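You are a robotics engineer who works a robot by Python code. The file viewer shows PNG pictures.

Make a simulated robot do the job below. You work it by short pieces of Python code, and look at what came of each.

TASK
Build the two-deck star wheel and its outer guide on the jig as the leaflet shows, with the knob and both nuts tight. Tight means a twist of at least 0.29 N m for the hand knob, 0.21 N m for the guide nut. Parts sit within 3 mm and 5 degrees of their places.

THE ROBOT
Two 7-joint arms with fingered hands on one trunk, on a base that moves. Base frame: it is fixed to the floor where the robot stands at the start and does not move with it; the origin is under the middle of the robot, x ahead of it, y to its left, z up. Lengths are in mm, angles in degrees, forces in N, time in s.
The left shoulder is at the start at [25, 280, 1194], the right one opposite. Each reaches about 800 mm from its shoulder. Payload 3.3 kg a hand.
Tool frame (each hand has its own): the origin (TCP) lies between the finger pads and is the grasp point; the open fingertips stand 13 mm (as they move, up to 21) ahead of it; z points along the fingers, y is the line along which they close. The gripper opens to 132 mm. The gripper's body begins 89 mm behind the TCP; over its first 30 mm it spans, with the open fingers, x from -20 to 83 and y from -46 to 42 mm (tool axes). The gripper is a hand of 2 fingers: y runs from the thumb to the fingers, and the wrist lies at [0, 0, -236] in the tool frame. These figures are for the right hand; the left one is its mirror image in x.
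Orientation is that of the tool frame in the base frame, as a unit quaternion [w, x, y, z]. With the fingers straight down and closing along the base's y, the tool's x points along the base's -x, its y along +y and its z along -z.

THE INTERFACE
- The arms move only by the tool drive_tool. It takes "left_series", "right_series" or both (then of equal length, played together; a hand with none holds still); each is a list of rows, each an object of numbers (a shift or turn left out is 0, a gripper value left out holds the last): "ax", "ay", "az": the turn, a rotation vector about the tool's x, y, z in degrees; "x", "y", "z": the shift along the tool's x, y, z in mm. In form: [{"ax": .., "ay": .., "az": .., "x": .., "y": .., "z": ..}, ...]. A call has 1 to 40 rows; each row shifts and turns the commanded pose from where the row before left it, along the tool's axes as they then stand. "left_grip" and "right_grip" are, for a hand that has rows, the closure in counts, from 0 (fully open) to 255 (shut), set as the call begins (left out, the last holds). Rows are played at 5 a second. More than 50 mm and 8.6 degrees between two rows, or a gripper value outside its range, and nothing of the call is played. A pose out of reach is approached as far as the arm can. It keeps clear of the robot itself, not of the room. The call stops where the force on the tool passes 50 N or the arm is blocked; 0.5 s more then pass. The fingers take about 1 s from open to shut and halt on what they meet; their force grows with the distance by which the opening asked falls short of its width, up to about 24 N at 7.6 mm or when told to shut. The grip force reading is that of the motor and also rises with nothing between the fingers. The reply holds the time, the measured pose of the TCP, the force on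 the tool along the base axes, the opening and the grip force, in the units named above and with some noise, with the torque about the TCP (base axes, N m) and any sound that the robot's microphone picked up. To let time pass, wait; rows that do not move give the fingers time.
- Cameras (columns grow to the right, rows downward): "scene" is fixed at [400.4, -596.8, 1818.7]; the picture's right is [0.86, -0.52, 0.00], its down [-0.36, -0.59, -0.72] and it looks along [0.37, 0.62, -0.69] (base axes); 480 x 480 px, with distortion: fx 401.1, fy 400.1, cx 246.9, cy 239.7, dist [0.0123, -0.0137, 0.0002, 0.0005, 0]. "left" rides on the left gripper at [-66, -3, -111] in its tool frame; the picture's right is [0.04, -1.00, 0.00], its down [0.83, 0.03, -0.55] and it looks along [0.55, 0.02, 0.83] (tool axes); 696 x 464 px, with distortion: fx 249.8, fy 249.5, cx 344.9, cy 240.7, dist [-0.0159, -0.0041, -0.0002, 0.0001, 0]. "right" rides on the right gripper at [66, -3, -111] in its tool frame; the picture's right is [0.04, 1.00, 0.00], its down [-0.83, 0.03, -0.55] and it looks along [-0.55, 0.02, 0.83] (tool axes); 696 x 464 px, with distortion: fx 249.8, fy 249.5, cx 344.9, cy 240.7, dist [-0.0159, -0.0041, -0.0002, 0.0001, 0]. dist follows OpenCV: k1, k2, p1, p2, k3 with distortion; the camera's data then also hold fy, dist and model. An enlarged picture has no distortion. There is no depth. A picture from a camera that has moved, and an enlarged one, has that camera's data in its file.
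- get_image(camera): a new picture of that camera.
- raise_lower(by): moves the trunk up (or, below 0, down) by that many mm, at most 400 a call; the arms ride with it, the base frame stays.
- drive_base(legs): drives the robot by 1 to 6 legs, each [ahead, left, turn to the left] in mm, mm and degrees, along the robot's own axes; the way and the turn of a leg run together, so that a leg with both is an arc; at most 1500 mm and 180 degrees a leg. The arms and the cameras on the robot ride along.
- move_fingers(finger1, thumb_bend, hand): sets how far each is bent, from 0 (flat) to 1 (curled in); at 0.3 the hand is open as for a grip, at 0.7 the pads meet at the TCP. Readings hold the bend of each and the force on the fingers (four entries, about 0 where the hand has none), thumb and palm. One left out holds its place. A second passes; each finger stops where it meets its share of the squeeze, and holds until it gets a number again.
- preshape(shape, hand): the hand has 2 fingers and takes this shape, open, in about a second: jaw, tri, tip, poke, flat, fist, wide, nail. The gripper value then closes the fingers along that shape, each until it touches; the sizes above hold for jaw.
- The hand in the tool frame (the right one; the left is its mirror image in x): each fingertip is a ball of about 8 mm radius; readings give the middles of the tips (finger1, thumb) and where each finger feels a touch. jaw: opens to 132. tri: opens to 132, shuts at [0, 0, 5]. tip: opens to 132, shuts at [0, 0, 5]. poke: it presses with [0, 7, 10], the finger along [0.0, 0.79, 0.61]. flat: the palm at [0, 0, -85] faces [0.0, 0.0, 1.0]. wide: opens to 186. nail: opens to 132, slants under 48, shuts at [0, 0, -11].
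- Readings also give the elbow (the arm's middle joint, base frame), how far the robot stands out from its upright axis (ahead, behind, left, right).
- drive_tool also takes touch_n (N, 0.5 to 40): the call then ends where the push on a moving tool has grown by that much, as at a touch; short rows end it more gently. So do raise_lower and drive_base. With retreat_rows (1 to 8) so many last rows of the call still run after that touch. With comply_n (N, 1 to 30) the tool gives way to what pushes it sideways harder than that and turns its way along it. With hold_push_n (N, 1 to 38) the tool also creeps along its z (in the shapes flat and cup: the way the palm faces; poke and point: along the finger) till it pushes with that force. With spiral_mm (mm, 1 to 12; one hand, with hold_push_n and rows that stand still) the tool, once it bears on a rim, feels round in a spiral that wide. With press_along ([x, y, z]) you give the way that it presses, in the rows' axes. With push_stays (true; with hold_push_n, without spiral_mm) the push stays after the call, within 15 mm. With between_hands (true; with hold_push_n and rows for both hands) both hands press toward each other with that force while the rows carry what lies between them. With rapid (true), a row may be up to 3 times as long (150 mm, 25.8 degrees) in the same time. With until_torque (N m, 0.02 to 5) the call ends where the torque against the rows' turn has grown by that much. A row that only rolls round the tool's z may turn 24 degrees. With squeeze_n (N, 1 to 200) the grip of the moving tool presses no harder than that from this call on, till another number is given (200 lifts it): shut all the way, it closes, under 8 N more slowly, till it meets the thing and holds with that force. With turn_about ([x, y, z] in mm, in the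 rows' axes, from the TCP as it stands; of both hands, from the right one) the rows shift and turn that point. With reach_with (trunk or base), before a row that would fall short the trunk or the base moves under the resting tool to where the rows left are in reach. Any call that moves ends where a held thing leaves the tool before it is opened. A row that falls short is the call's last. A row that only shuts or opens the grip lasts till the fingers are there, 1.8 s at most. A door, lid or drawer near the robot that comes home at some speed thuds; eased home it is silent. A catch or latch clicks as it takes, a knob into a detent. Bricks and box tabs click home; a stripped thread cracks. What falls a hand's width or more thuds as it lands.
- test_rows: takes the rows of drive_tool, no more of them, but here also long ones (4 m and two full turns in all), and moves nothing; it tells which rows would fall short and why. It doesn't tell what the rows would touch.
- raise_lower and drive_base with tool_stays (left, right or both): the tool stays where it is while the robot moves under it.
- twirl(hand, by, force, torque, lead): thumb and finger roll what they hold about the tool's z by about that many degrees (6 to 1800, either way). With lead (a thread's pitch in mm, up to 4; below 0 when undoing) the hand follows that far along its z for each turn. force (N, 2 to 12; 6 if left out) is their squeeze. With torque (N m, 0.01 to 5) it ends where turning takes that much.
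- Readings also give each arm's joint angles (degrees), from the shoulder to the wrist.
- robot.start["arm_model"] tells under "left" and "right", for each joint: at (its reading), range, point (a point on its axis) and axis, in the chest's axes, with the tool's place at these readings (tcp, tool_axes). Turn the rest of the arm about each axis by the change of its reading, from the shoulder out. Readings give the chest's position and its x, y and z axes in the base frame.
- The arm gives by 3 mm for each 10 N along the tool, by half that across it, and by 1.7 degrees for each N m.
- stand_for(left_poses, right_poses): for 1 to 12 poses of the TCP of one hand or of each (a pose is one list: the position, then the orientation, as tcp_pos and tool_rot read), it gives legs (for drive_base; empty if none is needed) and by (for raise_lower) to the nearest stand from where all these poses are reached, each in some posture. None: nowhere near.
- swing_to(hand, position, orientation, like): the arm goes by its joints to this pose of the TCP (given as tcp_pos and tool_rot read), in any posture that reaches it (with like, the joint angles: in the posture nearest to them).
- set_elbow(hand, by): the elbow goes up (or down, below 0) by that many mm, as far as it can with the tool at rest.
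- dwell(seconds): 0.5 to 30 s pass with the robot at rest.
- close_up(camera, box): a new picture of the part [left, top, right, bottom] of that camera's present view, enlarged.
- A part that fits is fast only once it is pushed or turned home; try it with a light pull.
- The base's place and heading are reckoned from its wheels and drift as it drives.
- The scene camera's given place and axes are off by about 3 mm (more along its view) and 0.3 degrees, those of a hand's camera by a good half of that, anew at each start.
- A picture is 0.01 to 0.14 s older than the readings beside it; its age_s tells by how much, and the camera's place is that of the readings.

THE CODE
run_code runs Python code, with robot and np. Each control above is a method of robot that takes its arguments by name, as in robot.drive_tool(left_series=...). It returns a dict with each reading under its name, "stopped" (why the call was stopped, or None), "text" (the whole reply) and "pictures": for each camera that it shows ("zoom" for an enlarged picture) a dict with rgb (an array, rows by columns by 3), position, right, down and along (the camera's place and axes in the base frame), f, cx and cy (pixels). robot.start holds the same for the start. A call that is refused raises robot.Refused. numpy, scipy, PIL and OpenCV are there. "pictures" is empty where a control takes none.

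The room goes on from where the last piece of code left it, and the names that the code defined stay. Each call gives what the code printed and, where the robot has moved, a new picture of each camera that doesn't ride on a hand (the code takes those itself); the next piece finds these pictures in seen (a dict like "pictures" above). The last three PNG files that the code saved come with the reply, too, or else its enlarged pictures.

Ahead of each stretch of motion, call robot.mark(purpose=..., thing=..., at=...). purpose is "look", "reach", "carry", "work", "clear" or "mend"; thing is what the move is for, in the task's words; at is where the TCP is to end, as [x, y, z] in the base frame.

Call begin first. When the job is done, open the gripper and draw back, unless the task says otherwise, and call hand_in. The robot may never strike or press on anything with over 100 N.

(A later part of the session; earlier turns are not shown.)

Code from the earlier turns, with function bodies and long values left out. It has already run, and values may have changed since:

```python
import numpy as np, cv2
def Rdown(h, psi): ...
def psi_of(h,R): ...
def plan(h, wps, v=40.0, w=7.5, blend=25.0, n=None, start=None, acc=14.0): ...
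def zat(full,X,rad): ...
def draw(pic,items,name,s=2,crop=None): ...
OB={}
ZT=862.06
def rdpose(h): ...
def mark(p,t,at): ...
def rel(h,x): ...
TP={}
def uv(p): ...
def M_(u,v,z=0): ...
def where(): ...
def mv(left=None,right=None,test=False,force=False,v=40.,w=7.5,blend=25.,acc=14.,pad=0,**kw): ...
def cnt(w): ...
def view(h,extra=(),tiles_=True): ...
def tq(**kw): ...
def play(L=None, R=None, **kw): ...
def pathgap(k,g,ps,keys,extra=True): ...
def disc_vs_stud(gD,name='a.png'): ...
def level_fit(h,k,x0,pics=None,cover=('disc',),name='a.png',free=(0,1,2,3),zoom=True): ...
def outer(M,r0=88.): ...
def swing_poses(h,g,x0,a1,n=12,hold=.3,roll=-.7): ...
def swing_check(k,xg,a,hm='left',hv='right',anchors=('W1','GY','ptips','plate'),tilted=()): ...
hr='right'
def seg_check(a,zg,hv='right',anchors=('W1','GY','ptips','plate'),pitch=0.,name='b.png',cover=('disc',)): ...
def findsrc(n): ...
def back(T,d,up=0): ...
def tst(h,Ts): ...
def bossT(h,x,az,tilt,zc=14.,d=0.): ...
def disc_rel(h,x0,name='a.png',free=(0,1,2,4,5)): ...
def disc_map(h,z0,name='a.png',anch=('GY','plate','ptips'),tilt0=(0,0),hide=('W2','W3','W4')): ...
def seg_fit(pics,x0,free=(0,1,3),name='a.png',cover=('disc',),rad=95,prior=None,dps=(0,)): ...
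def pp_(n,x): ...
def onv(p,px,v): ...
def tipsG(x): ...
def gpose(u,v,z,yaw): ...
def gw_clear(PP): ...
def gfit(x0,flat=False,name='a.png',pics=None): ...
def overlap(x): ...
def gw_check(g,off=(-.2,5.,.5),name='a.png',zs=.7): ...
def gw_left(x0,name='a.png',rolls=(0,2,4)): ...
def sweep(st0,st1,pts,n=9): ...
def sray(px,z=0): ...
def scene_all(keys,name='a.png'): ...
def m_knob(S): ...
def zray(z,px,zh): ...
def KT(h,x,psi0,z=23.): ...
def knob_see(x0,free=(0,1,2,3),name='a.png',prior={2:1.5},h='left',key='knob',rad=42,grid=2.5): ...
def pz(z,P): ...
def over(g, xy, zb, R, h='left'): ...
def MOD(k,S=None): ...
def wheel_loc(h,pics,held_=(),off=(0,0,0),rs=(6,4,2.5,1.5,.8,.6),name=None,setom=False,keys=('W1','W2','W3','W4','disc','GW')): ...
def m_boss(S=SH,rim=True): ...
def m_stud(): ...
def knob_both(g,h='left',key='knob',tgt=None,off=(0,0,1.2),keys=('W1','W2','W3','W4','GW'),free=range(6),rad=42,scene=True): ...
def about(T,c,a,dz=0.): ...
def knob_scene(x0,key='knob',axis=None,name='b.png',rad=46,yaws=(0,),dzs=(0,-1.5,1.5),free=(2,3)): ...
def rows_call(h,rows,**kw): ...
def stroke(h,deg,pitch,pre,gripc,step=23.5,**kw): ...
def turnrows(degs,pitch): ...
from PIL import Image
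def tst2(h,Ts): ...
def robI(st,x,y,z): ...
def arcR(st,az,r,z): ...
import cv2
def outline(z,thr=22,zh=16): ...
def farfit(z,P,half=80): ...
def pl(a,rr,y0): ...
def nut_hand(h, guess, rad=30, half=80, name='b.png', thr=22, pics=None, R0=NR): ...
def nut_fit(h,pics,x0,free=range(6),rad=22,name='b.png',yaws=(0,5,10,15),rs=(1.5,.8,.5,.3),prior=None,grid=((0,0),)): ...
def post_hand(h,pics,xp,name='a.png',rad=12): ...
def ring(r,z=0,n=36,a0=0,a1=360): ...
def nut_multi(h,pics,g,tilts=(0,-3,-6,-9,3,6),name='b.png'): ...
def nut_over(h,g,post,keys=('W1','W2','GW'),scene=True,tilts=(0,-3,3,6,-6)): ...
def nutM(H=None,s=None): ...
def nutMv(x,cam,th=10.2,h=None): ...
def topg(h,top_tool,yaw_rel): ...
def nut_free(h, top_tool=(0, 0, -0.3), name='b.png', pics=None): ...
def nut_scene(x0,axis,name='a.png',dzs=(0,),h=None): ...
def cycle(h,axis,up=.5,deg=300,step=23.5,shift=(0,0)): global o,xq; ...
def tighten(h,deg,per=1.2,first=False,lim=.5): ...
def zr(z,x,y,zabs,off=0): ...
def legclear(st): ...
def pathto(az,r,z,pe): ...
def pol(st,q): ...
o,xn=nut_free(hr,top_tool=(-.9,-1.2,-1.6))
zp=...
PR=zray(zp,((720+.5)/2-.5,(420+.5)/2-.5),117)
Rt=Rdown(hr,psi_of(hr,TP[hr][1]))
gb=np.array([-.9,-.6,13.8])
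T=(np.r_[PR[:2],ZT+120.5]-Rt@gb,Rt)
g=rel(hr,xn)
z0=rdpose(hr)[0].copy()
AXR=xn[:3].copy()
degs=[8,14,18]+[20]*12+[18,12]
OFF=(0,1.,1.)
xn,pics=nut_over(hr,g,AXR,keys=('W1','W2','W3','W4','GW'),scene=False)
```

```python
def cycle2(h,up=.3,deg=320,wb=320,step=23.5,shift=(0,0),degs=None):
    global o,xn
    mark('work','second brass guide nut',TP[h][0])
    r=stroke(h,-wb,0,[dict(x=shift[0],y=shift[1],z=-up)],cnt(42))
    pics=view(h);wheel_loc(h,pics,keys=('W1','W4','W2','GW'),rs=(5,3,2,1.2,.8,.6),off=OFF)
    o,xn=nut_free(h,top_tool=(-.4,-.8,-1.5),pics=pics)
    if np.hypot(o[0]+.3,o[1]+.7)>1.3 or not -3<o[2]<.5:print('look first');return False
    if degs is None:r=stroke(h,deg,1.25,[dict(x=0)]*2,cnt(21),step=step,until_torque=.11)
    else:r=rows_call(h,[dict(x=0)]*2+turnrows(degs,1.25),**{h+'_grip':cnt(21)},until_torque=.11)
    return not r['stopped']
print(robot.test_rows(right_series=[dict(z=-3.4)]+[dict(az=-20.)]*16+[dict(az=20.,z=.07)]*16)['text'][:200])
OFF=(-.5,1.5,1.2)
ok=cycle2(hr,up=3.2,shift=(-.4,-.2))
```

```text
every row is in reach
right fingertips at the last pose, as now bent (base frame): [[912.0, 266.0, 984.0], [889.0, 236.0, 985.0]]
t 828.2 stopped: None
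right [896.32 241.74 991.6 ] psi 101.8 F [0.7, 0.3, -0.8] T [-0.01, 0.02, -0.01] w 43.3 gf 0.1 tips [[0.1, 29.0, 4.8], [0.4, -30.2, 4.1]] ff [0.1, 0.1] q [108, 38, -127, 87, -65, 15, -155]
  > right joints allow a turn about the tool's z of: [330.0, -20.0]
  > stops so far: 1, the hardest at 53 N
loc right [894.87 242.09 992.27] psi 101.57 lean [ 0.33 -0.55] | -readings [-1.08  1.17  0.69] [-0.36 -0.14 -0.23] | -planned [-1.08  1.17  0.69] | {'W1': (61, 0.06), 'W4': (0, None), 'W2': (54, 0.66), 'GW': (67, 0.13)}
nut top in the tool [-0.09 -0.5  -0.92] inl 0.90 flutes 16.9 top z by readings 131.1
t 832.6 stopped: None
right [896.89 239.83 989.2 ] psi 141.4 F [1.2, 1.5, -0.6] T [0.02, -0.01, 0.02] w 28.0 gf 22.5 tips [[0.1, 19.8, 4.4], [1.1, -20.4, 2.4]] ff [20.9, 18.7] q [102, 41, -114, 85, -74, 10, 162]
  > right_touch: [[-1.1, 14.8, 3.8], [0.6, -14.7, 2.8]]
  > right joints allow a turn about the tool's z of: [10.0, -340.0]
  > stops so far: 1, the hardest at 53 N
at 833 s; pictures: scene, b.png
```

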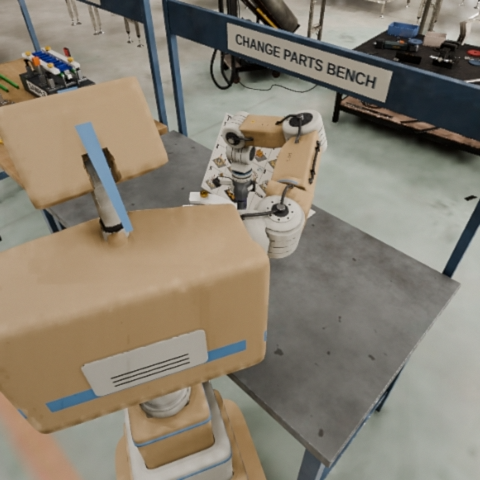

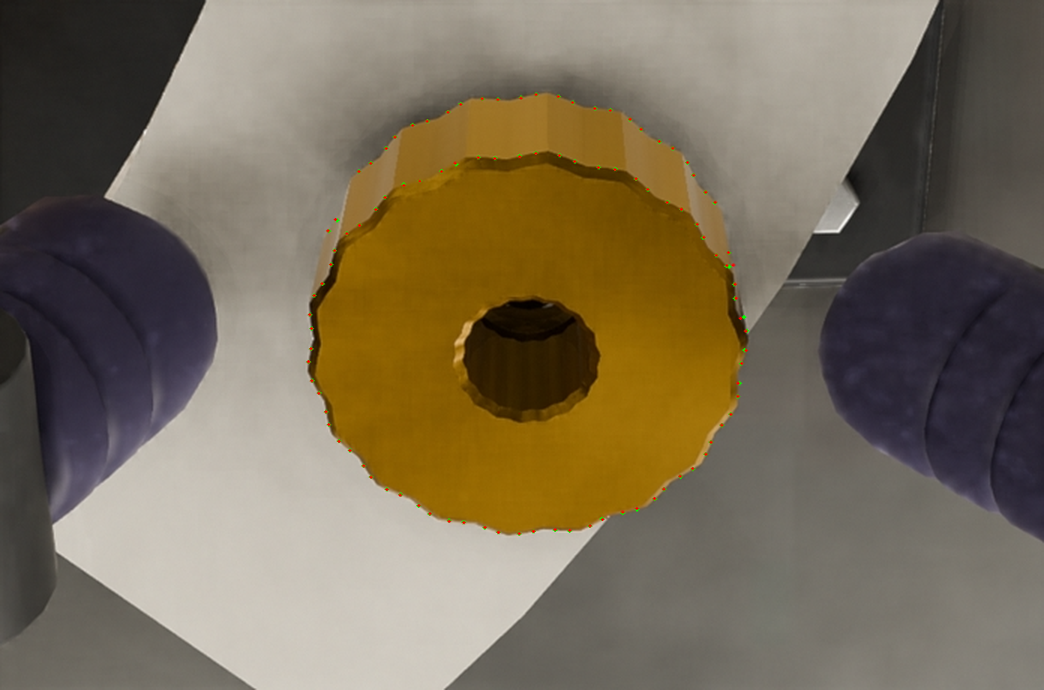

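```python
for i in range(2):
    if not cycle2(hr,up=0.):break
```

```text
t 836.9 stopped: None
right [896.49 240.04 989.4 ] psi 101.6 F [0.4, 0.6, 0.3] T [-0.01, -0.01, -0.04] w 41.6 gf 0.1 tips [[-0.4, 29.0, 4.4], [0.2, -28.6, 5.2]] ff [0.0, 0.0] q [110, 37, -131, 88, -62, 17, -153]
  > right joints allow a turn about the tool's z of: [330.0, -20.0]
  > stops so far: 1, the hardest at 53 N
loc right [894.85 242.58 990.73] psi 101.51 lean [ 0.33 -0.67] | -readings [-1.19  2.54  0.52] [-0.59 -0.22 -0.14] | -planned [-1.19  2.54  0.52] | {'W1': (58, 0.12), 'W4': (0, None), 'W2': (54, 0.37), 'GW': (68, 0.14)}
nut top in the tool [-0.38 -0.5  -1.38] inl 0.92 flutes 13.0 top z by readings 130.1
t 841.3 stopped: None
right [896.8  240.33 988.1 ] psi 141.3 F [0.4, 2.9, -0.4] T [0.0, -0.01, 0.03] w 27.4 gf 19.2 tips [[0.1, 19.4, 3.9], [0.5, -19.9, 3.2]] ff [18.5, 16.1] q [100, 41, -112, 84, -75, 9, 161]
  > right_touch: [[0.0, 15.3, 4.1], [-1.3, -14.9, 3.0]]
  > right joints allow a turn about the tool's z of: [10.0, -340.0]
  > stops so far: 1, the hardest at 53 N
t 845.6 stopped: None
right [895.71 240.95 988.1 ] psi 101.8 F [-0.9, 0.2, 0.0] T [0.02, 0.02, -0.02] w 41.7 gf 0.1 tips [[0.3, 28.1, 4.7], [0.8, -28.2, 4.8]] ff [0.1, 0.0] q [109, 37, -129, 88, -63, 16, -154]
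  > right joints allow a turn about the tool's z of: [330.0, -20.0]
  > stops so far: 1, the hardest at 53 N
loc right [894.61 242.21 989.09] psi 101.83 lean [ 0.37 -0.52] | -readings [-0.7   2.05  0.23] [-0.49 -0.11 -0.15] | -planned [-0.7   2.05  0.23] | {'W1': (57, 0.09), 'W4': (0, None), 'W2': (54, 0.47), 'GW': (68, 0.14)}
nut top in the tool [-0.13 -0.21 -1.94] inl 0.95 flutes 19.0 top z by readings 129.0
t 850.1 stopped: None
right [895.7  240.45 987.7 ] psi 141.4 F [0.1, 1.1, 2.3] T [-0.04, -0.02, 0.0] w 25.2 gf 12.0 tips [[0.3, 20.4, 5.0], [0.4, -19.8, 4.4]] ff [12.0, 10.6] q [100, 41, -112, 85, -75, 8, 161]
  > right_touch: [[0.3, 14.7, 4.9], [0.9, -15.0, 4.3]]
  > right joints allow a turn about the tool's z of: [10.0, -340.0]
  > stops so far: 1, the hardest at 53 N
at 850 s; pictures: scene, b.png
```

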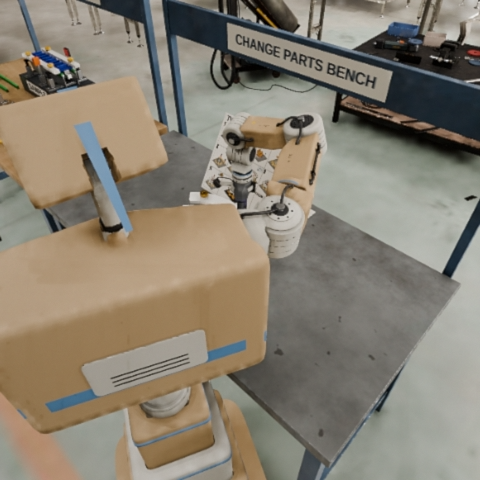

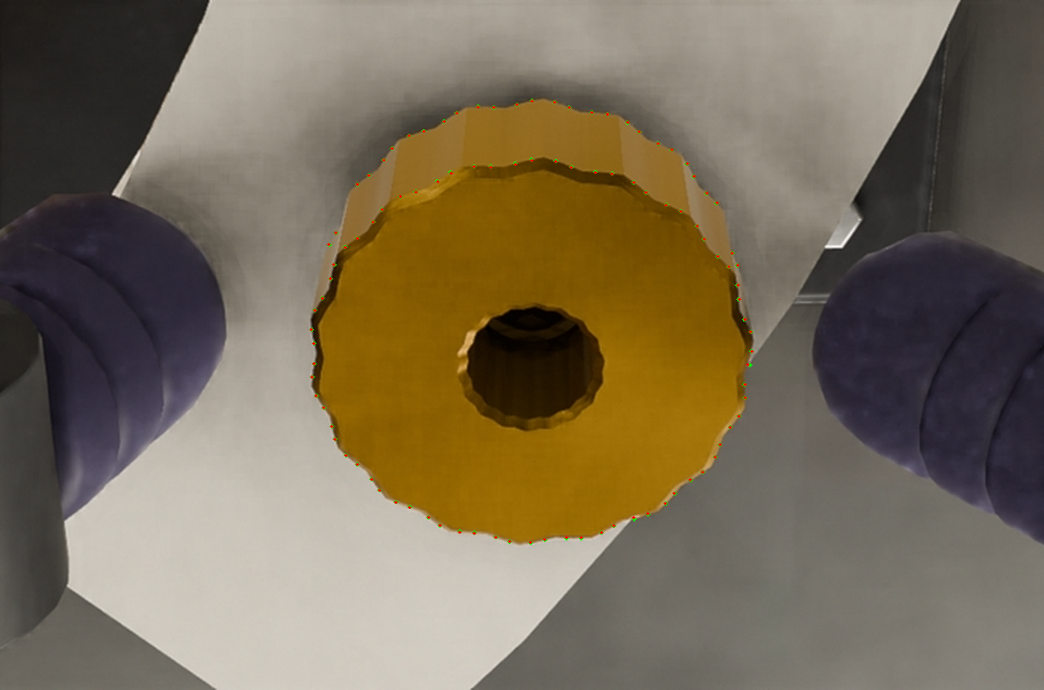

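```python
ok=cycle2(hr,up=.7,step=19)
pics=view(hr);wheel_loc(hr,pics,keys=('W1','W2','GW'),rs=(5,3,2,1.2,.8,.6),off=OFF);o,xn=nut_free(hr,top_tool=(-.4,-.8,-1.5),pics=pics)
```

```text
t 854.4 stopped: None
right [896.71 240.93 986.4 ] psi 101.8 F [-0.2, 0.4, 0.6] T [-0.02, -0.05, 0.05] w 43.0 gf 0.0 tips [[0.4, 29.2, 4.3], [0.0, -29.0, 3.8]] ff [0.0, 0.1] q [109, 37, -129, 87, -63, 16, -154]
  > right joints allow a turn about the tool's z of: [330.0, -20.0]
  > stops so far: 1, the hardest at 53 N
loc right [895.24 242.   988.49] psi 101.66 lean [ 0.46 -0.74] | -readings [-0.84  1.69  1.58] [-0.44 -0.18 -0.15] | -planned [-0.84  1.69  1.58] | {'W1': (58, 0.09), 'W4': (0, None), 'W2': (54, 0.44), 'GW': (72, 0.12)}
nut top in the tool [ 0.19 -0.78 -1.38] inl 0.95 flutes 18.6 top z by readings 127.8
t 859.6 stopped: stopped in row 19 (right hand): the torque grew by the amount asked; the commanded pose is now the measured one
right [895.81 241.25 986.2 ] psi 144.2 F [1.9, 1.4, 0.8] T [0.01, 0.01, 0.13] w 24.2 gf 12.3 tips [[-0.1, 19.9, 4.8], [-0.3, -19.8, 3.4]] ff [13.0, 10.7] q [102, 40, -115, 85, -73, 10, 160]
  > right_touch: [[-0.5, 15.0, 5.6], [1.4, -13.8, 3.8]]
  > right joints allow a turn about the tool's z of: [10.0, -340.0]
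  > stops so far: 1, the hardest at 53 N
  > stopped in row 19 (right hand): the torque grew by the amount asked; the commanded pose is now the measured one
loc right [893.31 242.52 987.18] psi 144.09 lean [ 0.38 -0.27] | -readings [-1.89  1.72  0.96] [-0.21 -0.29 -0.14] | -planned [-1.89  1.72  0.96] | {'W1': (52, 0.05), 'W2': (54, 0.72), 'GW': (78, 0.14)}
nut top in the tool [-1.17 -0.39 -2.  ] inl 0.90 flutes 1.6 top z by readings 127.1
at 860 s; pictures: scene, b.png
```

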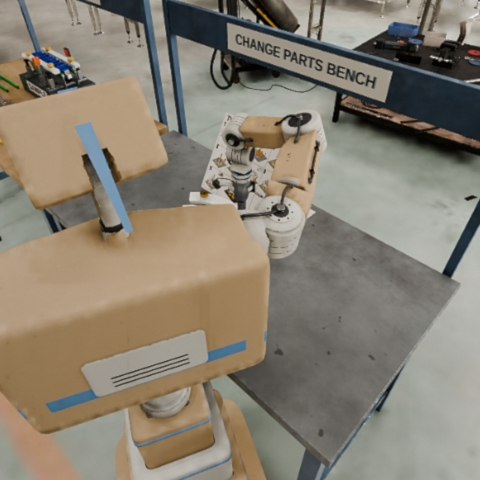

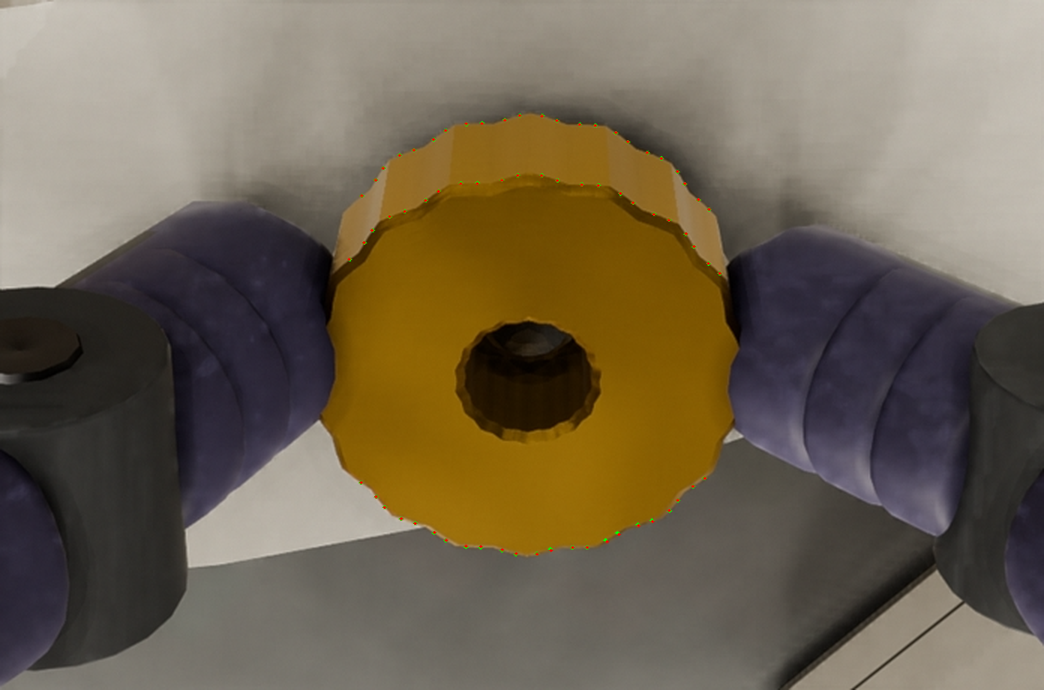

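```python
for a in(12,15,18,21):print(a,robot.test_rows(right_series=[dict(az=a/10)]*10)['text'].split('\n')[0][:160])
```

```text
12 every row is in reach
15 every row is in reach
18 every row is in reach
21 every row is in reach
at 860 s; pictures: scene
```

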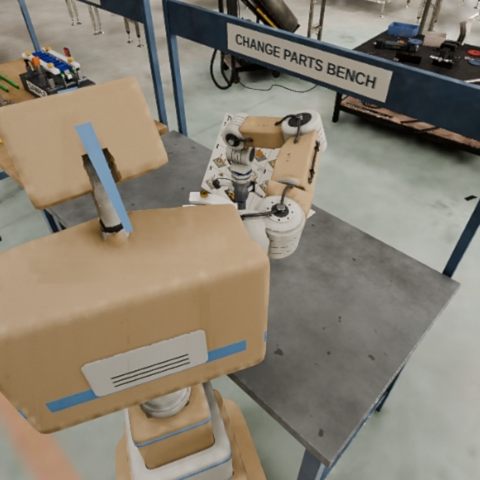

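```python
mark('work','second brass guide nut',TP[hr][0])
p0=psi_of(hr,rdpose(hr)[1]);ph0=(xn[3]-psi_of(hr,TP[hr][1]))%20
r=rows_call(hr,[dict(x=0)]+[dict(az=2.)]*8+[dict(x=0)]*2,right_grip=cnt(14),until_torque=.32)
o,xb=nut_free(hr,top_tool=tuple(o));print('hand turned %.1f, slip %.1f'%(p0-psi_of(hr,TP[hr][1]),((xb[3]-psi_of(hr,TP[hr][1]))-ph0+10)%20-10))
```

```text
t 862.3 stopped: None
right [893.34 243.09 985.5 ] psi 127.8 F [-0.6, 3.5, -0.1] T [-0.01, 0.0, 0.01] w 24.3 gf 24.2 tips [[-0.1, 19.9, 4.8], [0.1, -18.9, 4.1]] ff [22.9, 21.1] q [97, 42, -106, 84, -79, 6, 174]
  > left_mean force: [-0.12, -0.07, 0.27]
  > right_mean force: [-1.6, 4.78, 0.63]
  > right_touch: [[-0.3, 15.0, 5.1], [-1.3, -14.0, 3.7]]
  > right joints allow a turn about the tool's z of: [0.0, -360.0]
  > stops so far: 1, the hardest at 53 N
nut top in the tool [-3.39 -0.21 -2.18] inl 0.86 flutes 7.6 top z by readings 126.2
hand turned 16.3, slip 6.1
at 862 s; pictures: scene, b.png
```

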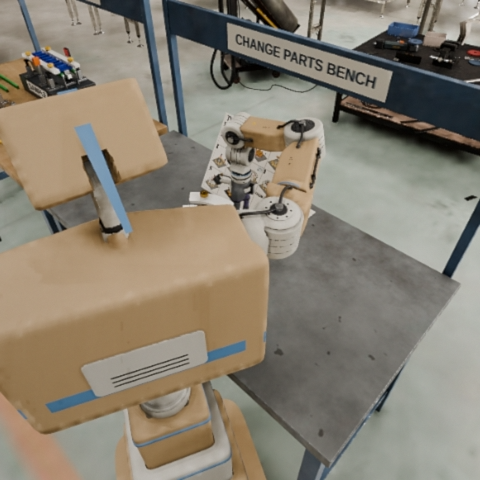

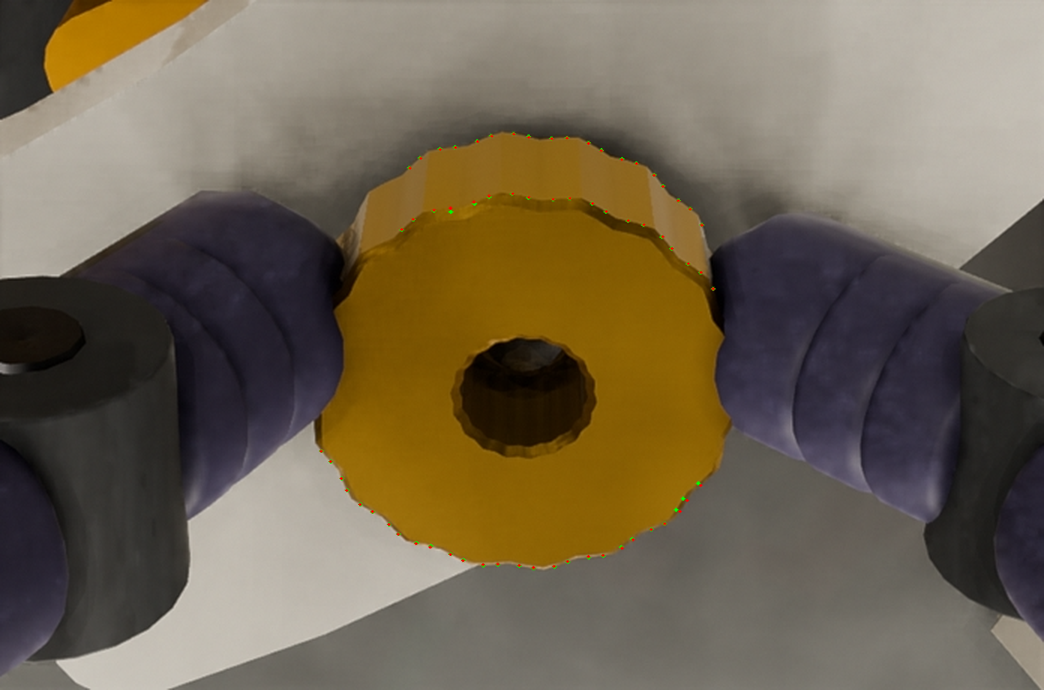

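```python
print([l for l in r['text'].split('\n') if not l.startswith(('left_','right_','chest'))])
mark('mend','second brass guide nut',TP[hr][0])
r=stroke(hr,-89,0,[dict(x=-2.4,y=.4,z=-.6)],cnt(42))
pics=view(hr);wheel_loc(hr,pics,keys=('W1','W2','GW'),rs=(5,3,2,1.2,.8,.6),off=OFF,name='a.png');o,xn=nut_free(hr,top_tool=(-.4,-.8,-1.5),pics=pics)
```

```text
['t: 862.3', "right joints allow a turn about the tool's z of: [0.0, -360.0]", 'trunk travel left (down, up): [-590.0, 171.0]', 'robot x, y, heading: [478.3, -114.5, 80.3]', 'stands out: [500.0, 312.0, 536.0, 524.0]', 'stops so far: 1, the hardest at 53 N']
t 864.0 stopped: None
right [897.6  240.52 987.6 ] psi -143.1 F [-0.8, -0.4, -0.1] T [0.0, 0.0, -0.03] w 43.3 gf 0.1 tips [[0.2, 29.1, 4.4], [0.1, -30.3, 4.1]] ff [0.0, 0.0] q [106, 39, -124, 87, -66, 13, 89]
  > right joints allow a turn about the tool's z of: [90.0, -270.0]
  > stops so far: 1, the hardest at 53 N
loc right [894.1  239.56 988.14] psi -143.11 lean [ 0.16 -0.07] | -readings [-3.42 -0.35  0.04] [-0.33 -0.16 -0.14] | -planned [-3.42 -0.35  0.04] | {'W1': (21, 0.07), 'W2': (97, 0.58), 'GW': (82, 0.15)}
nut top in the tool [-0.61  1.04 -1.04] inl 0.80 flutes 18.6 top z by readings 127.1
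at 864 s; pictures: scene, a.png, b.png
```

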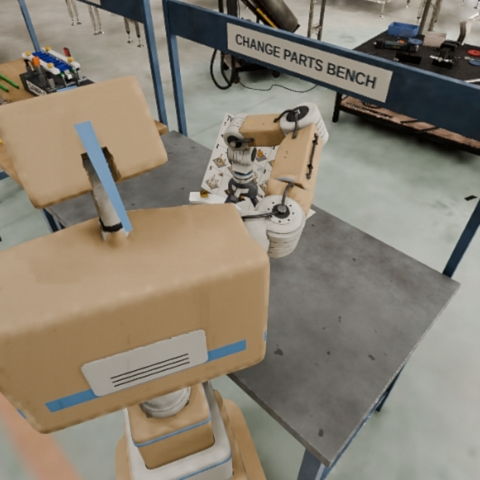

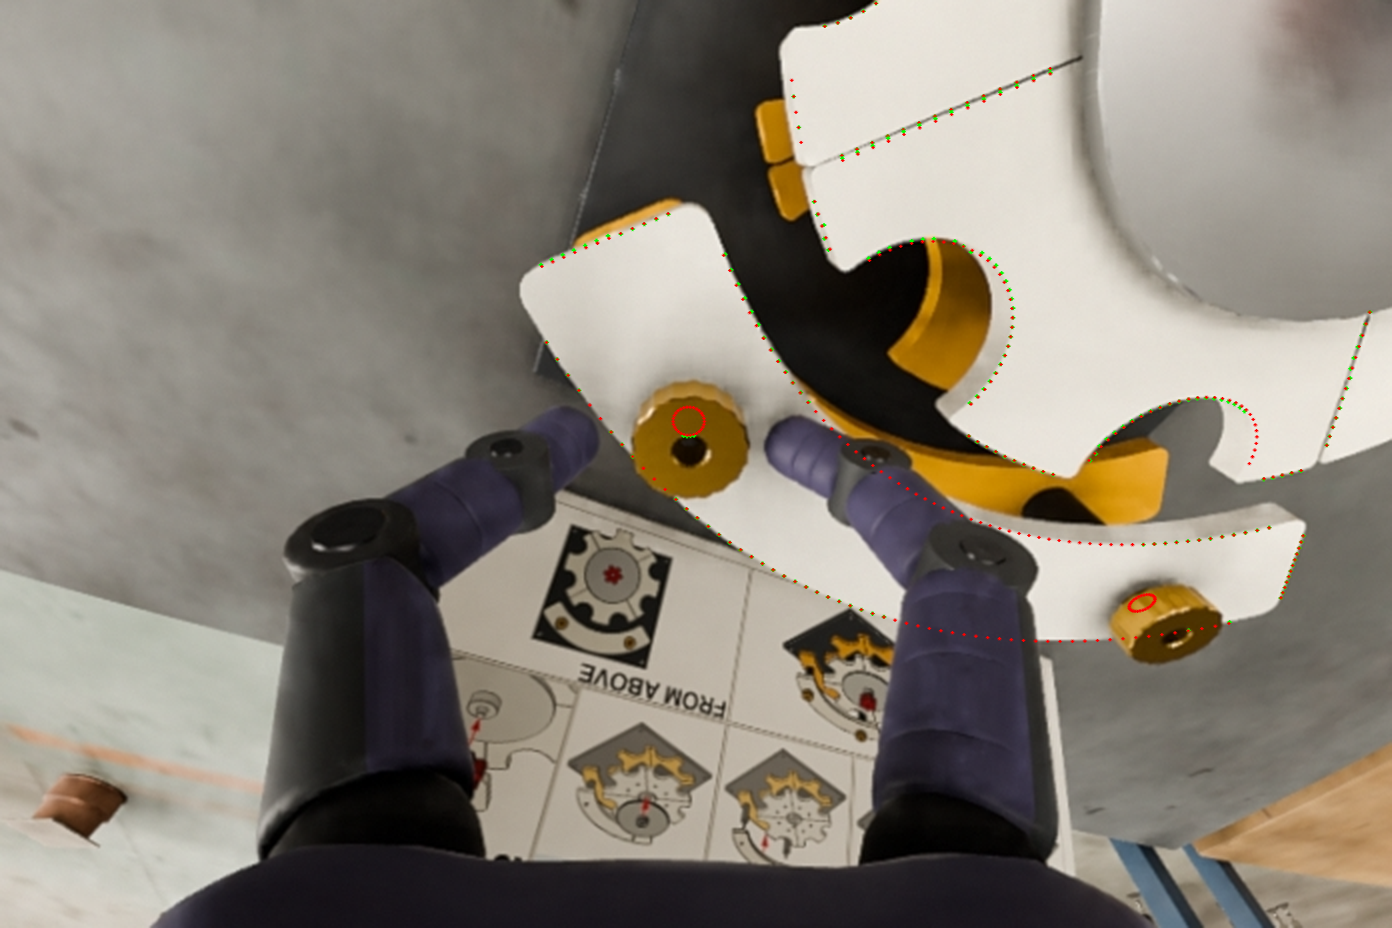

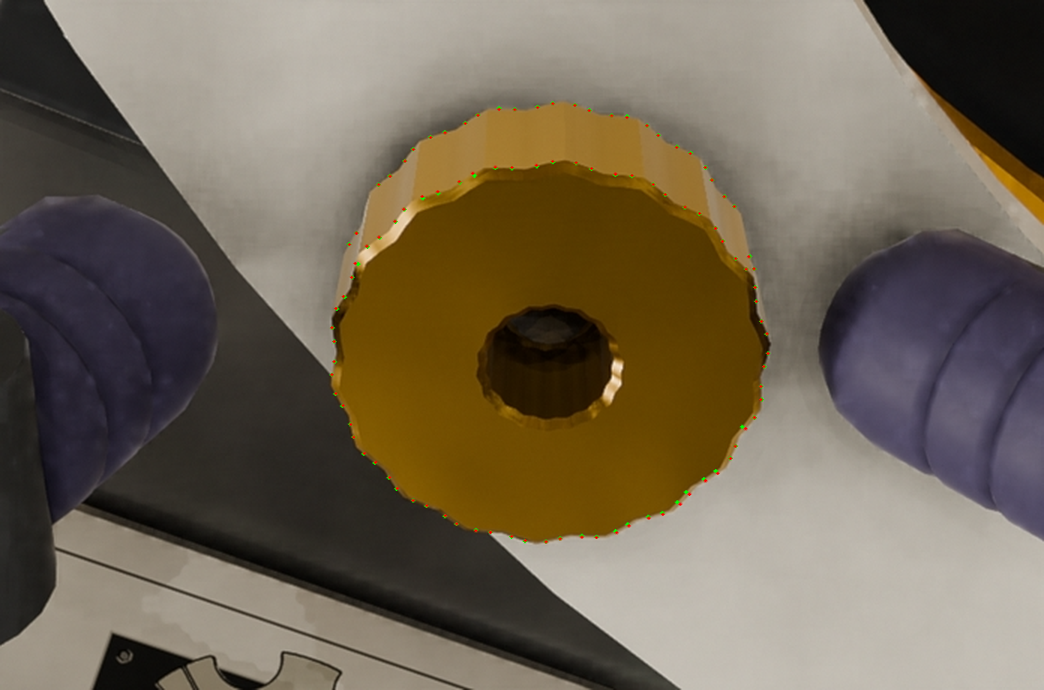

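```python
mark('work','second brass guide nut',TP[hr][0])
p0=psi_of(hr,rdpose(hr)[1]);ph0=(xn[3]-psi_of(hr,TP[hr][1]))%20
r=rows_call(hr,[dict(x=-.3,y=1.6),dict(x=0),dict(x=0)]+[dict(az=1.6)]*5+[dict(x=0)]*2,right_grip=cnt(16),until_torque=.42)
o,xb=nut_free(hr,top_tool=(-.4,-.8,-1.2));print('hand turned %.1f, slip %.1f'%(p0-psi_of(hr,TP[hr][1]),((xb[3]-psi_of(hr,TP[hr][1]))-ph0+10)%20-10))
```

```text
t 866.1 stopped: None
right [895.08 239.56 985.5 ] psi -150.7 F [-2.1, -2.1, 0.4] T [0.04, 0.01, 0.02] w 27.2 gf 23.8 tips [[-0.5, 20.0, 5.4], [0.0, -19.2, 3.0]] ff [19.8, 20.8] q [105, 39, -123, 86, -68, 13, 96]
  > left_mean force: [-0.43, 0.17, 0.28]
  > right_mean force: [-1.93, -1.22, -0.03]
  > right_touch: [[0.8, 14.8, 4.3], [-0.9, -13.7, 3.4]]
  > right joints allow a turn about the tool's z of: [80.0, -270.0]
  > stops so far: 1, the hardest at 53 N
nut top in the tool [-1.25 -0.67 -1.79] inl 0.93 flutes 6.4 top z by readings 125.1
hand turned 7.6, slip 7.8
at 866 s; pictures: scene, b.png
```

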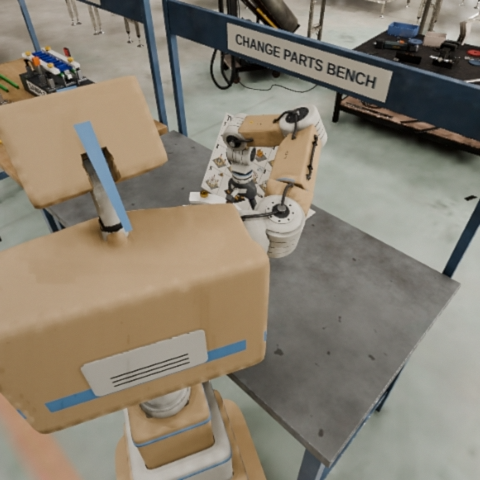

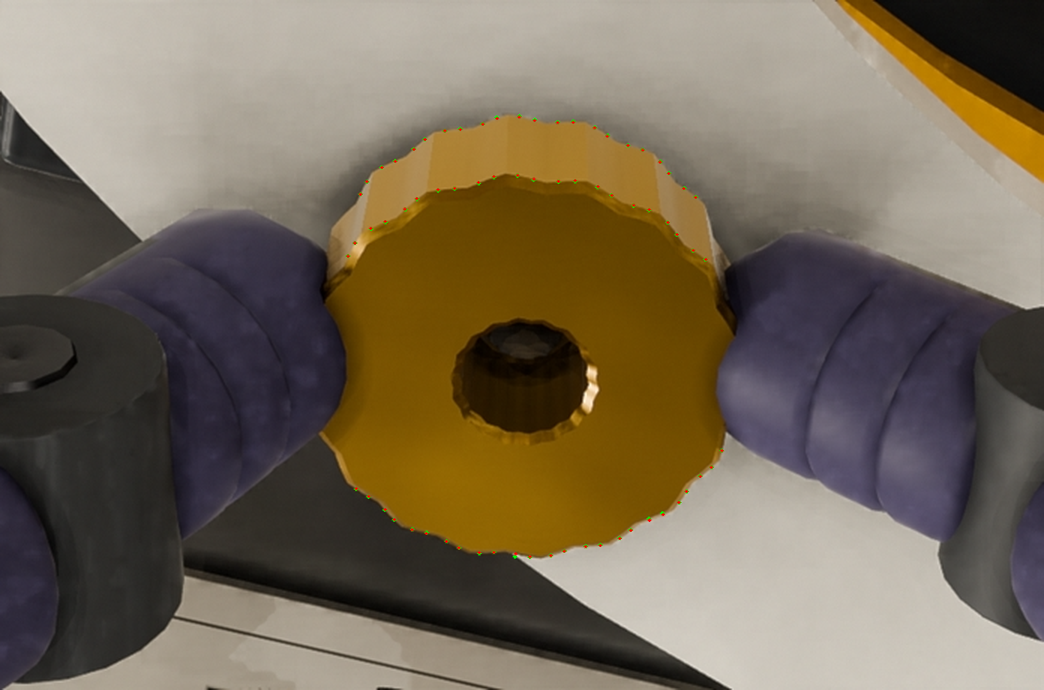

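```python
p0=psi_of(hr,rdpose(hr)[1]);ph0=(xb[3]-psi_of(hr,TP[hr][1]))%20
r=rows_call(hr,[dict(az=1.5)]*4+[dict(x=0)]*2,until_torque=.42)
o,xb=nut_free(hr,top_tool=tuple(o));print('hand turned %.1f, slip %.1f'%(p0-psi_of(hr,TP[hr][1]),((xb[3]-psi_of(hr,TP[hr][1]))-ph0+10)%20-10))
```

```text
t 867.5 stopped: None
right [897.81 241.32 986.3 ] psi -157.1 F [0.7, -1.4, -0.1] T [-0.01, 0.0, 0.09] w 26.4 gf 24.5 tips [[0.0, 18.7, 4.4], [-0.8, -20.1, 4.1]] ff [20.3, 21.6] q [105, 39, -121, 86, -69, 12, 102]
  > left_mean force: [0.25, -0.06, 0.01]
  > right_mean force: [0.53, -0.9, 0.01]
  > right_touch: [[0.1, 14.5, 4.1], [1.0, -14.9, 3.7]]
  > right joints allow a turn about the tool's z of: [70.0, -280.0]
  > stops so far: 1, the hardest at 53 N
nut top in the tool [-0.19 -1.19 -2.01] inl 0.84 flutes 12.8 top z by readings 125.9
hand turned 6.4, slip 6.3
at 867 s; pictures: scene, b.png
```

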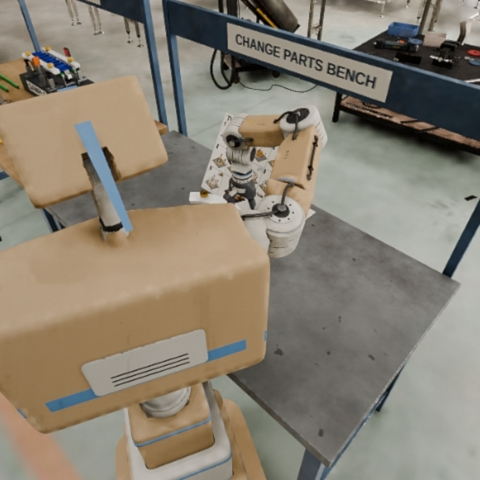

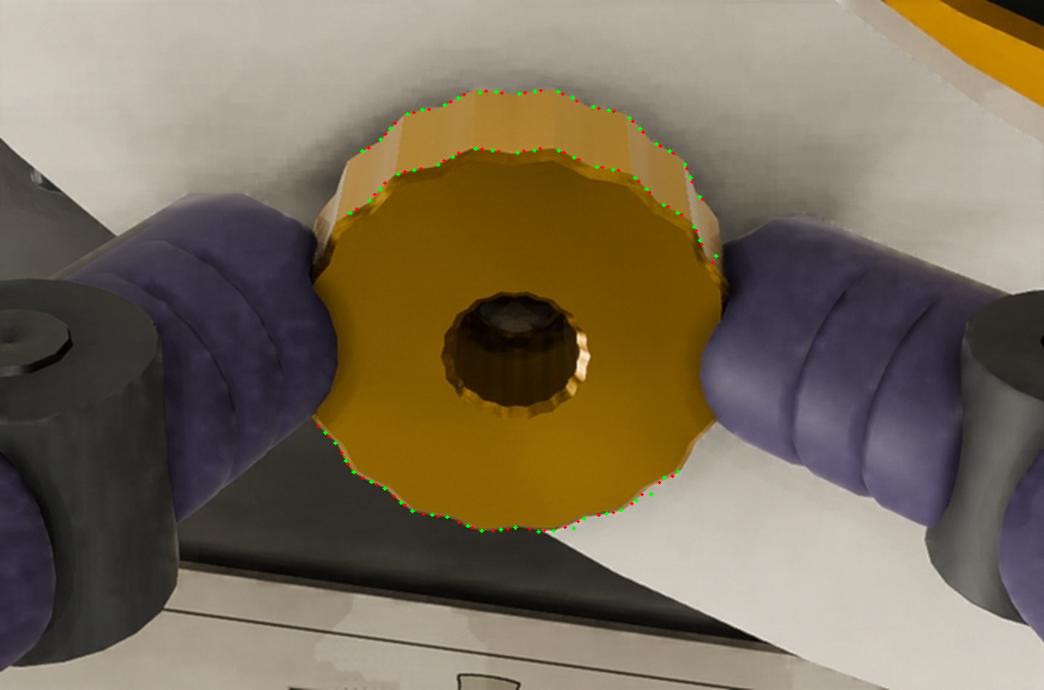

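```python
p0=psi_of(hr,rdpose(hr)[1]);ph0=(xb[3]-psi_of(hr,TP[hr][1]))%20
r=rows_call(hr,[dict(az=2.)]*4+[dict(az=1.5)]+[dict(x=0)]*2,right_grip=255,until_torque=.35)
o,xb=nut_free(hr,top_tool=tuple(o));print('hand turned %.1f, slip %.1f'%(p0-psi_of(hr,TP[hr][1]),((xb[3]-psi_of(hr,TP[hr][1]))-ph0+5)%20-5))
```

```text
t 868.9 stopped: None
right [895.01 241.06 986.7 ] psi -166.3 F [0.1, 1.1, 0.5] T [-0.02, 0.03, 0.24] w 26.6 gf 24.2 tips [[0.0, 18.7, 4.4], [-0.8, -20.1, 4.1]] ff [22.2, 21.9] q [104, 40, -119, 86, -70, 12, 111]
  > left_mean force: [0.07, -0.03, -0.11]
  > right_mean force: [1.42, 0.25, 0.17]
  > right_touch: [[-0.4, 14.9, 4.0], [0.7, -14.3, 3.5]]
  > right joints allow a turn about the tool's z of: [60.0, -290.0]
  > stops so far: 1, the hardest at 53 N
nut top in the tool [-1.03 -1.04 -1.31] inl 0.96 flutes 0.9 top z by readings 126.4
hand turned 9.1, slip 8.2
at 869 s; pictures: scene, b.png
```

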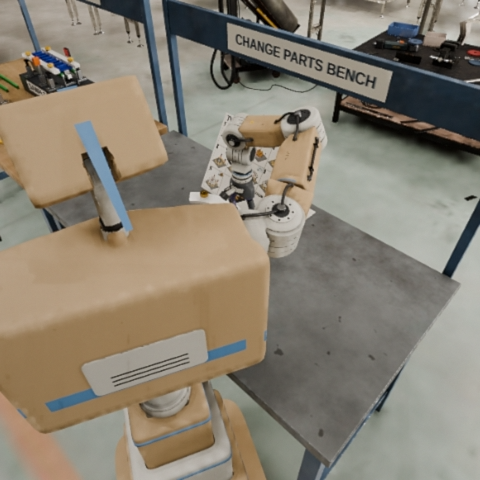

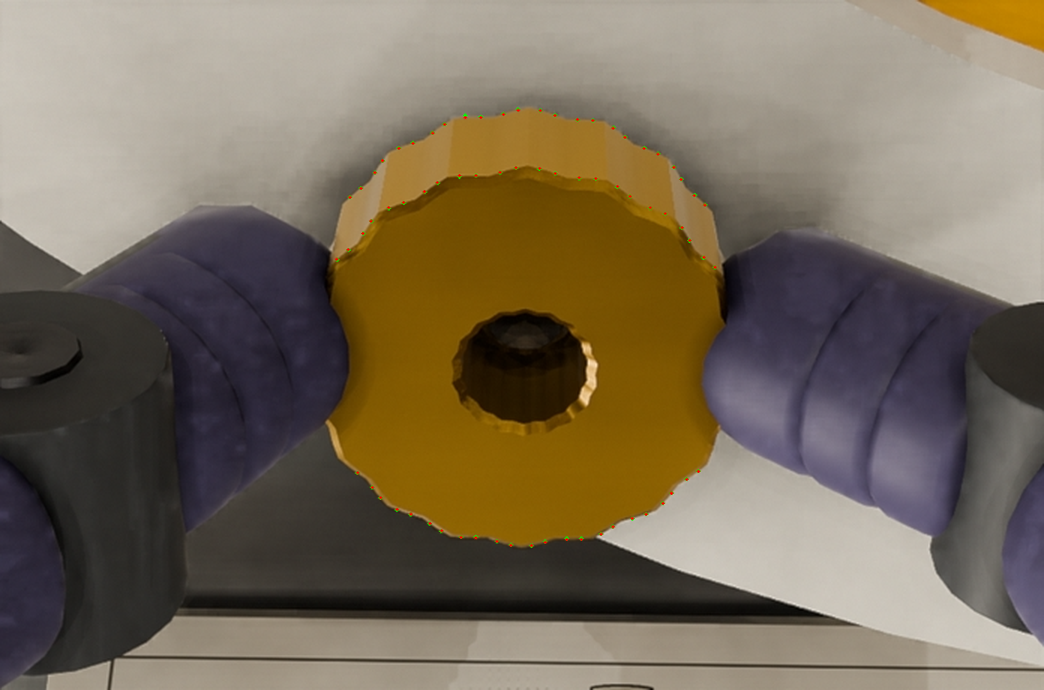

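```python
p0=psi_of(hr,rdpose(hr)[1]);ph0=(xb[3]-psi_of(hr,TP[hr][1]))%20
r=rows_call(hr,[dict(az=1.33)]*3+[dict(x=0)]*2,until_torque=.2)
o,xb=nut_free(hr,top_tool=tuple(o));print('hand turned %.1f, slip %.1f'%(p0-psi_of(hr,TP[hr][1]),((xb[3]-psi_of(hr,TP[hr][1]))-ph0+5)%20-5))
```

```text
t 870.0 stopped: None
right [895.31 241.36 986.8 ] psi -170.1 F [-0.2, -1.8, 0.2] T [-0.01, 0.0, 0.29] w 26.6 gf 23.8 tips [[0.0, 18.7, 4.4], [-0.8, -20.1, 4.1]] ff [21.9, 23.6] q [103, 40, -119, 85, -71, 12, 114]
  > left_mean force: [-0.3, -0.27, -0.54]
  > right_mean force: [0.48, -1.13, 0.42]
  > right_touch: [[-1.2, 15.2, 4.0], [0.8, -15.4, 3.7]]
  > right joints allow a turn about the tool's z of: [60.0, -290.0]
  > stops so far: 1, the hardest at 53 N
nut top in the tool [-0.72 -1.21 -1.19] inl 0.97 flutes 2.9 top z by readings 126.1
hand turned 3.8, slip 1.9
at 870 s; pictures: scene, b.png
```

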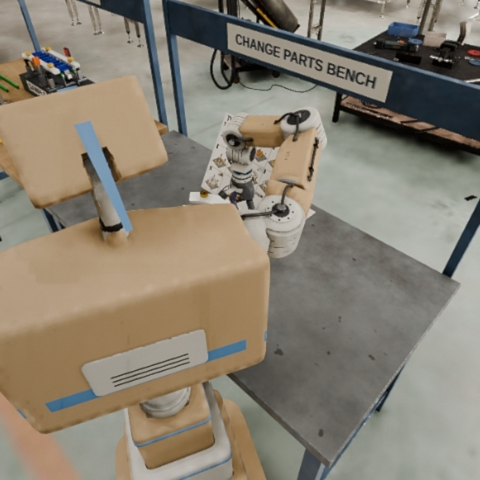

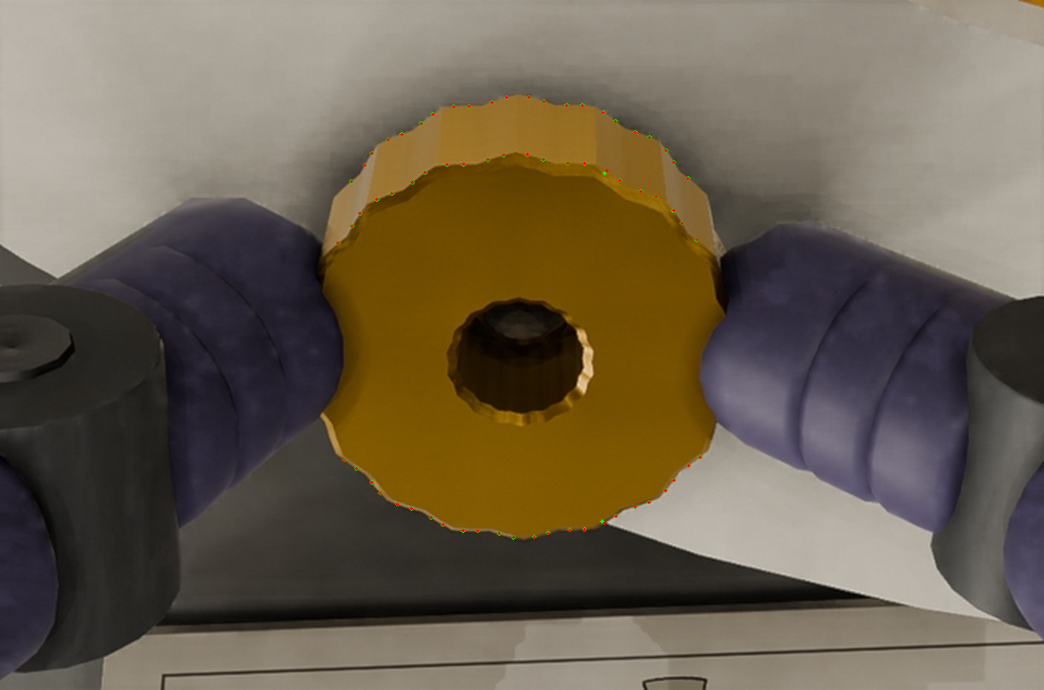

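```python
p0=psi_of(hr,rdpose(hr)[1]);ph0=(xb[3]-psi_of(hr,TP[hr][1]))%20
r=rows_call(hr,[dict(az=1.4)]*3+[dict(x=0)]*2,until_torque=.2)
o,xb=nut_free(hr,top_tool=tuple(o));print('hand turned %.1f, slip %.1f'%(p0-psi_of(hr,TP[hr][1]),((xb[3]-psi_of(hr,TP[hr][1]))-ph0+5)%20-5))
```

```text
t 871.1 stopped: None
right [896.92 241.93 987.  ] psi -174.3 F [0.1, -2.4, 0.4] T [-0.02, 0.0, 0.33] w 26.6 gf 24.1 tips [[0.0, 18.7, 4.4], [-0.8, -20.1, 4.1]] ff [22.4, 24.9] q [103, 40, -118, 85, -71, 11, 118]
  > left_mean force: [-0.25, 0.01, 0.05]
  > right_mean force: [0.09, -2.43, 0.41]
  > right_touch: [[-1.1, 15.2, 3.8], [1.0, -14.7, 4.2]]
  > right joints allow a turn about the tool's z of: [60.0, -300.0]
  > stops so far: 1, the hardest at 53 N
nut top in the tool [-0.36 -1.28 -1.44] inl 0.90 flutes 4.3 top z by readings 125.8
hand turned 4.2, slip 1.5
at 871 s; pictures: scene, b.png
```

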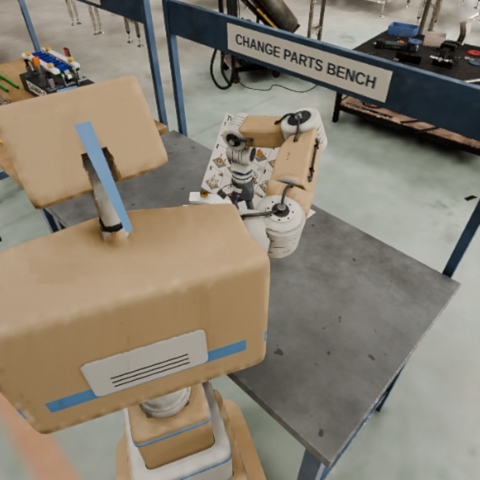

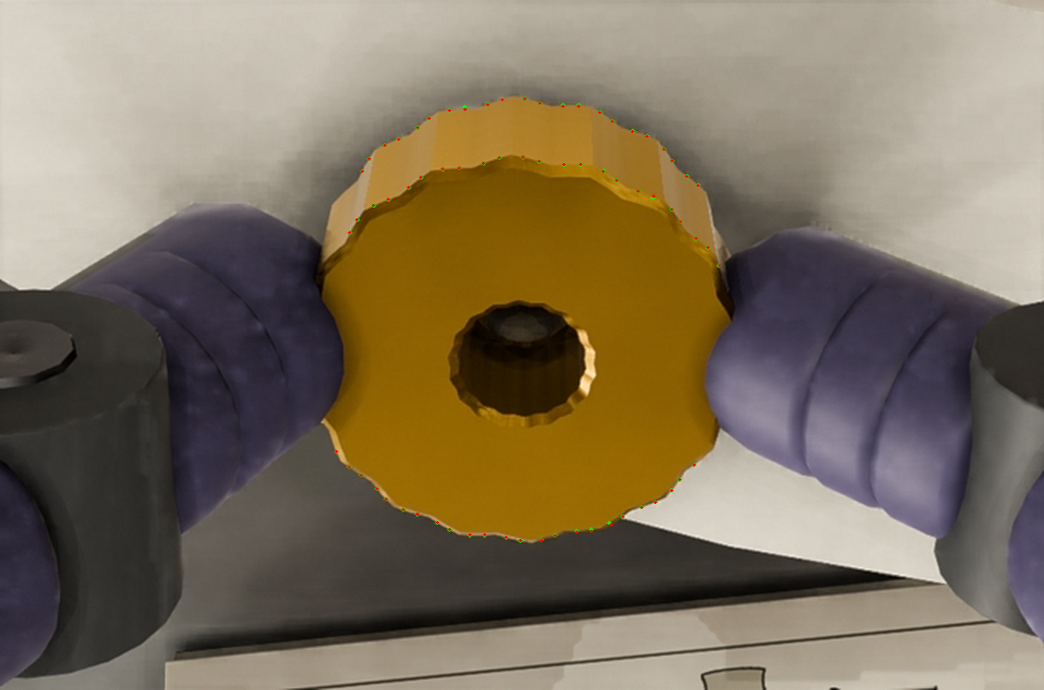

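```python
p,R=TP[hr];sJ=tuple(where());ps=psi_of(hr,R)
for r_,z_ in((360,215),(385,215),(410,205)):
    W=[(p+[0,0,50],R),(arcR(sJ,-38,r_,z_),Rdown(hr,ps+135))]
    ok=tq(right=W,w=8.4);print(r_,uv(W[-1][0]).round(),ok)
    if ok[0]:break
if ok[0]:
    P=plan(hr,W,w=8.4,start=TP[hr])
    mark('clear','second brass guide nut',W[-1][0])
    r=play(R=[TP[hr]]+P,right_grip=cnt(100))
    pics=view(hr);O=wheel_loc(hr,pics,keys=('W1','W2','W3','W4','GW'),rs=(9,6,4,2.5,1.5,.8,.6),name='a.png')
    z=zat(pics[0],M_(45,0,80),170);Image.fromarray(cv2.resize(z['rgb'],None,fx=2,fy=2,interpolation=cv2.INTER_CUBIC)).save('b.png')
```

```text
360 [ 238. -265.] (True, '21 rows; every row is in reach')
t 877.8 stopped: None
left [ 230.42  271.25 1064.2 ] psi -177.3 F [-0.6, 0.0, -0.6] T [0.03, 0.01, 0.0] w 63.0 gf 0.1 tips [[-0.4, 39.6, 5.5], [0.0, -40.5, 4.5]] ff [0.0, 0.0] q [126, 43, -125, 121, -69, 17, -4]
right [1015.39   91.9  1077.  ] psi -39.9 F [0.1, 0.0, -0.1] T [0.02, 0.04, 0.02] w 98.8 gf 0.0 tips [[0.1, 57.7, 4.8], [0.0, -59.9, 5.2]] ff [0.0, 0.1] q [145, 70, -143, 106, -85, 16, -32]
  > right joints allow a turn about the tool's z of: [200.0, -140.0]
  > stops so far: 1, the hardest at 53 N
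loc right [1013.89   90.94 1078.28] psi -39.69 lean [-0.13 -0.09] | -readings [-0.65 -0.48  0.64] [-0.08  0.15  0.22] | -planned [-0.65 -0.48  0.64] | {'W1': (85, 0.19), 'W2': (106, 0.15), 'W3': (93, 0.1), 'W4': (58, 0.11), 'GW': (128, 0.08)}
at 878 s; pictures: scene, a.png, b.png
```

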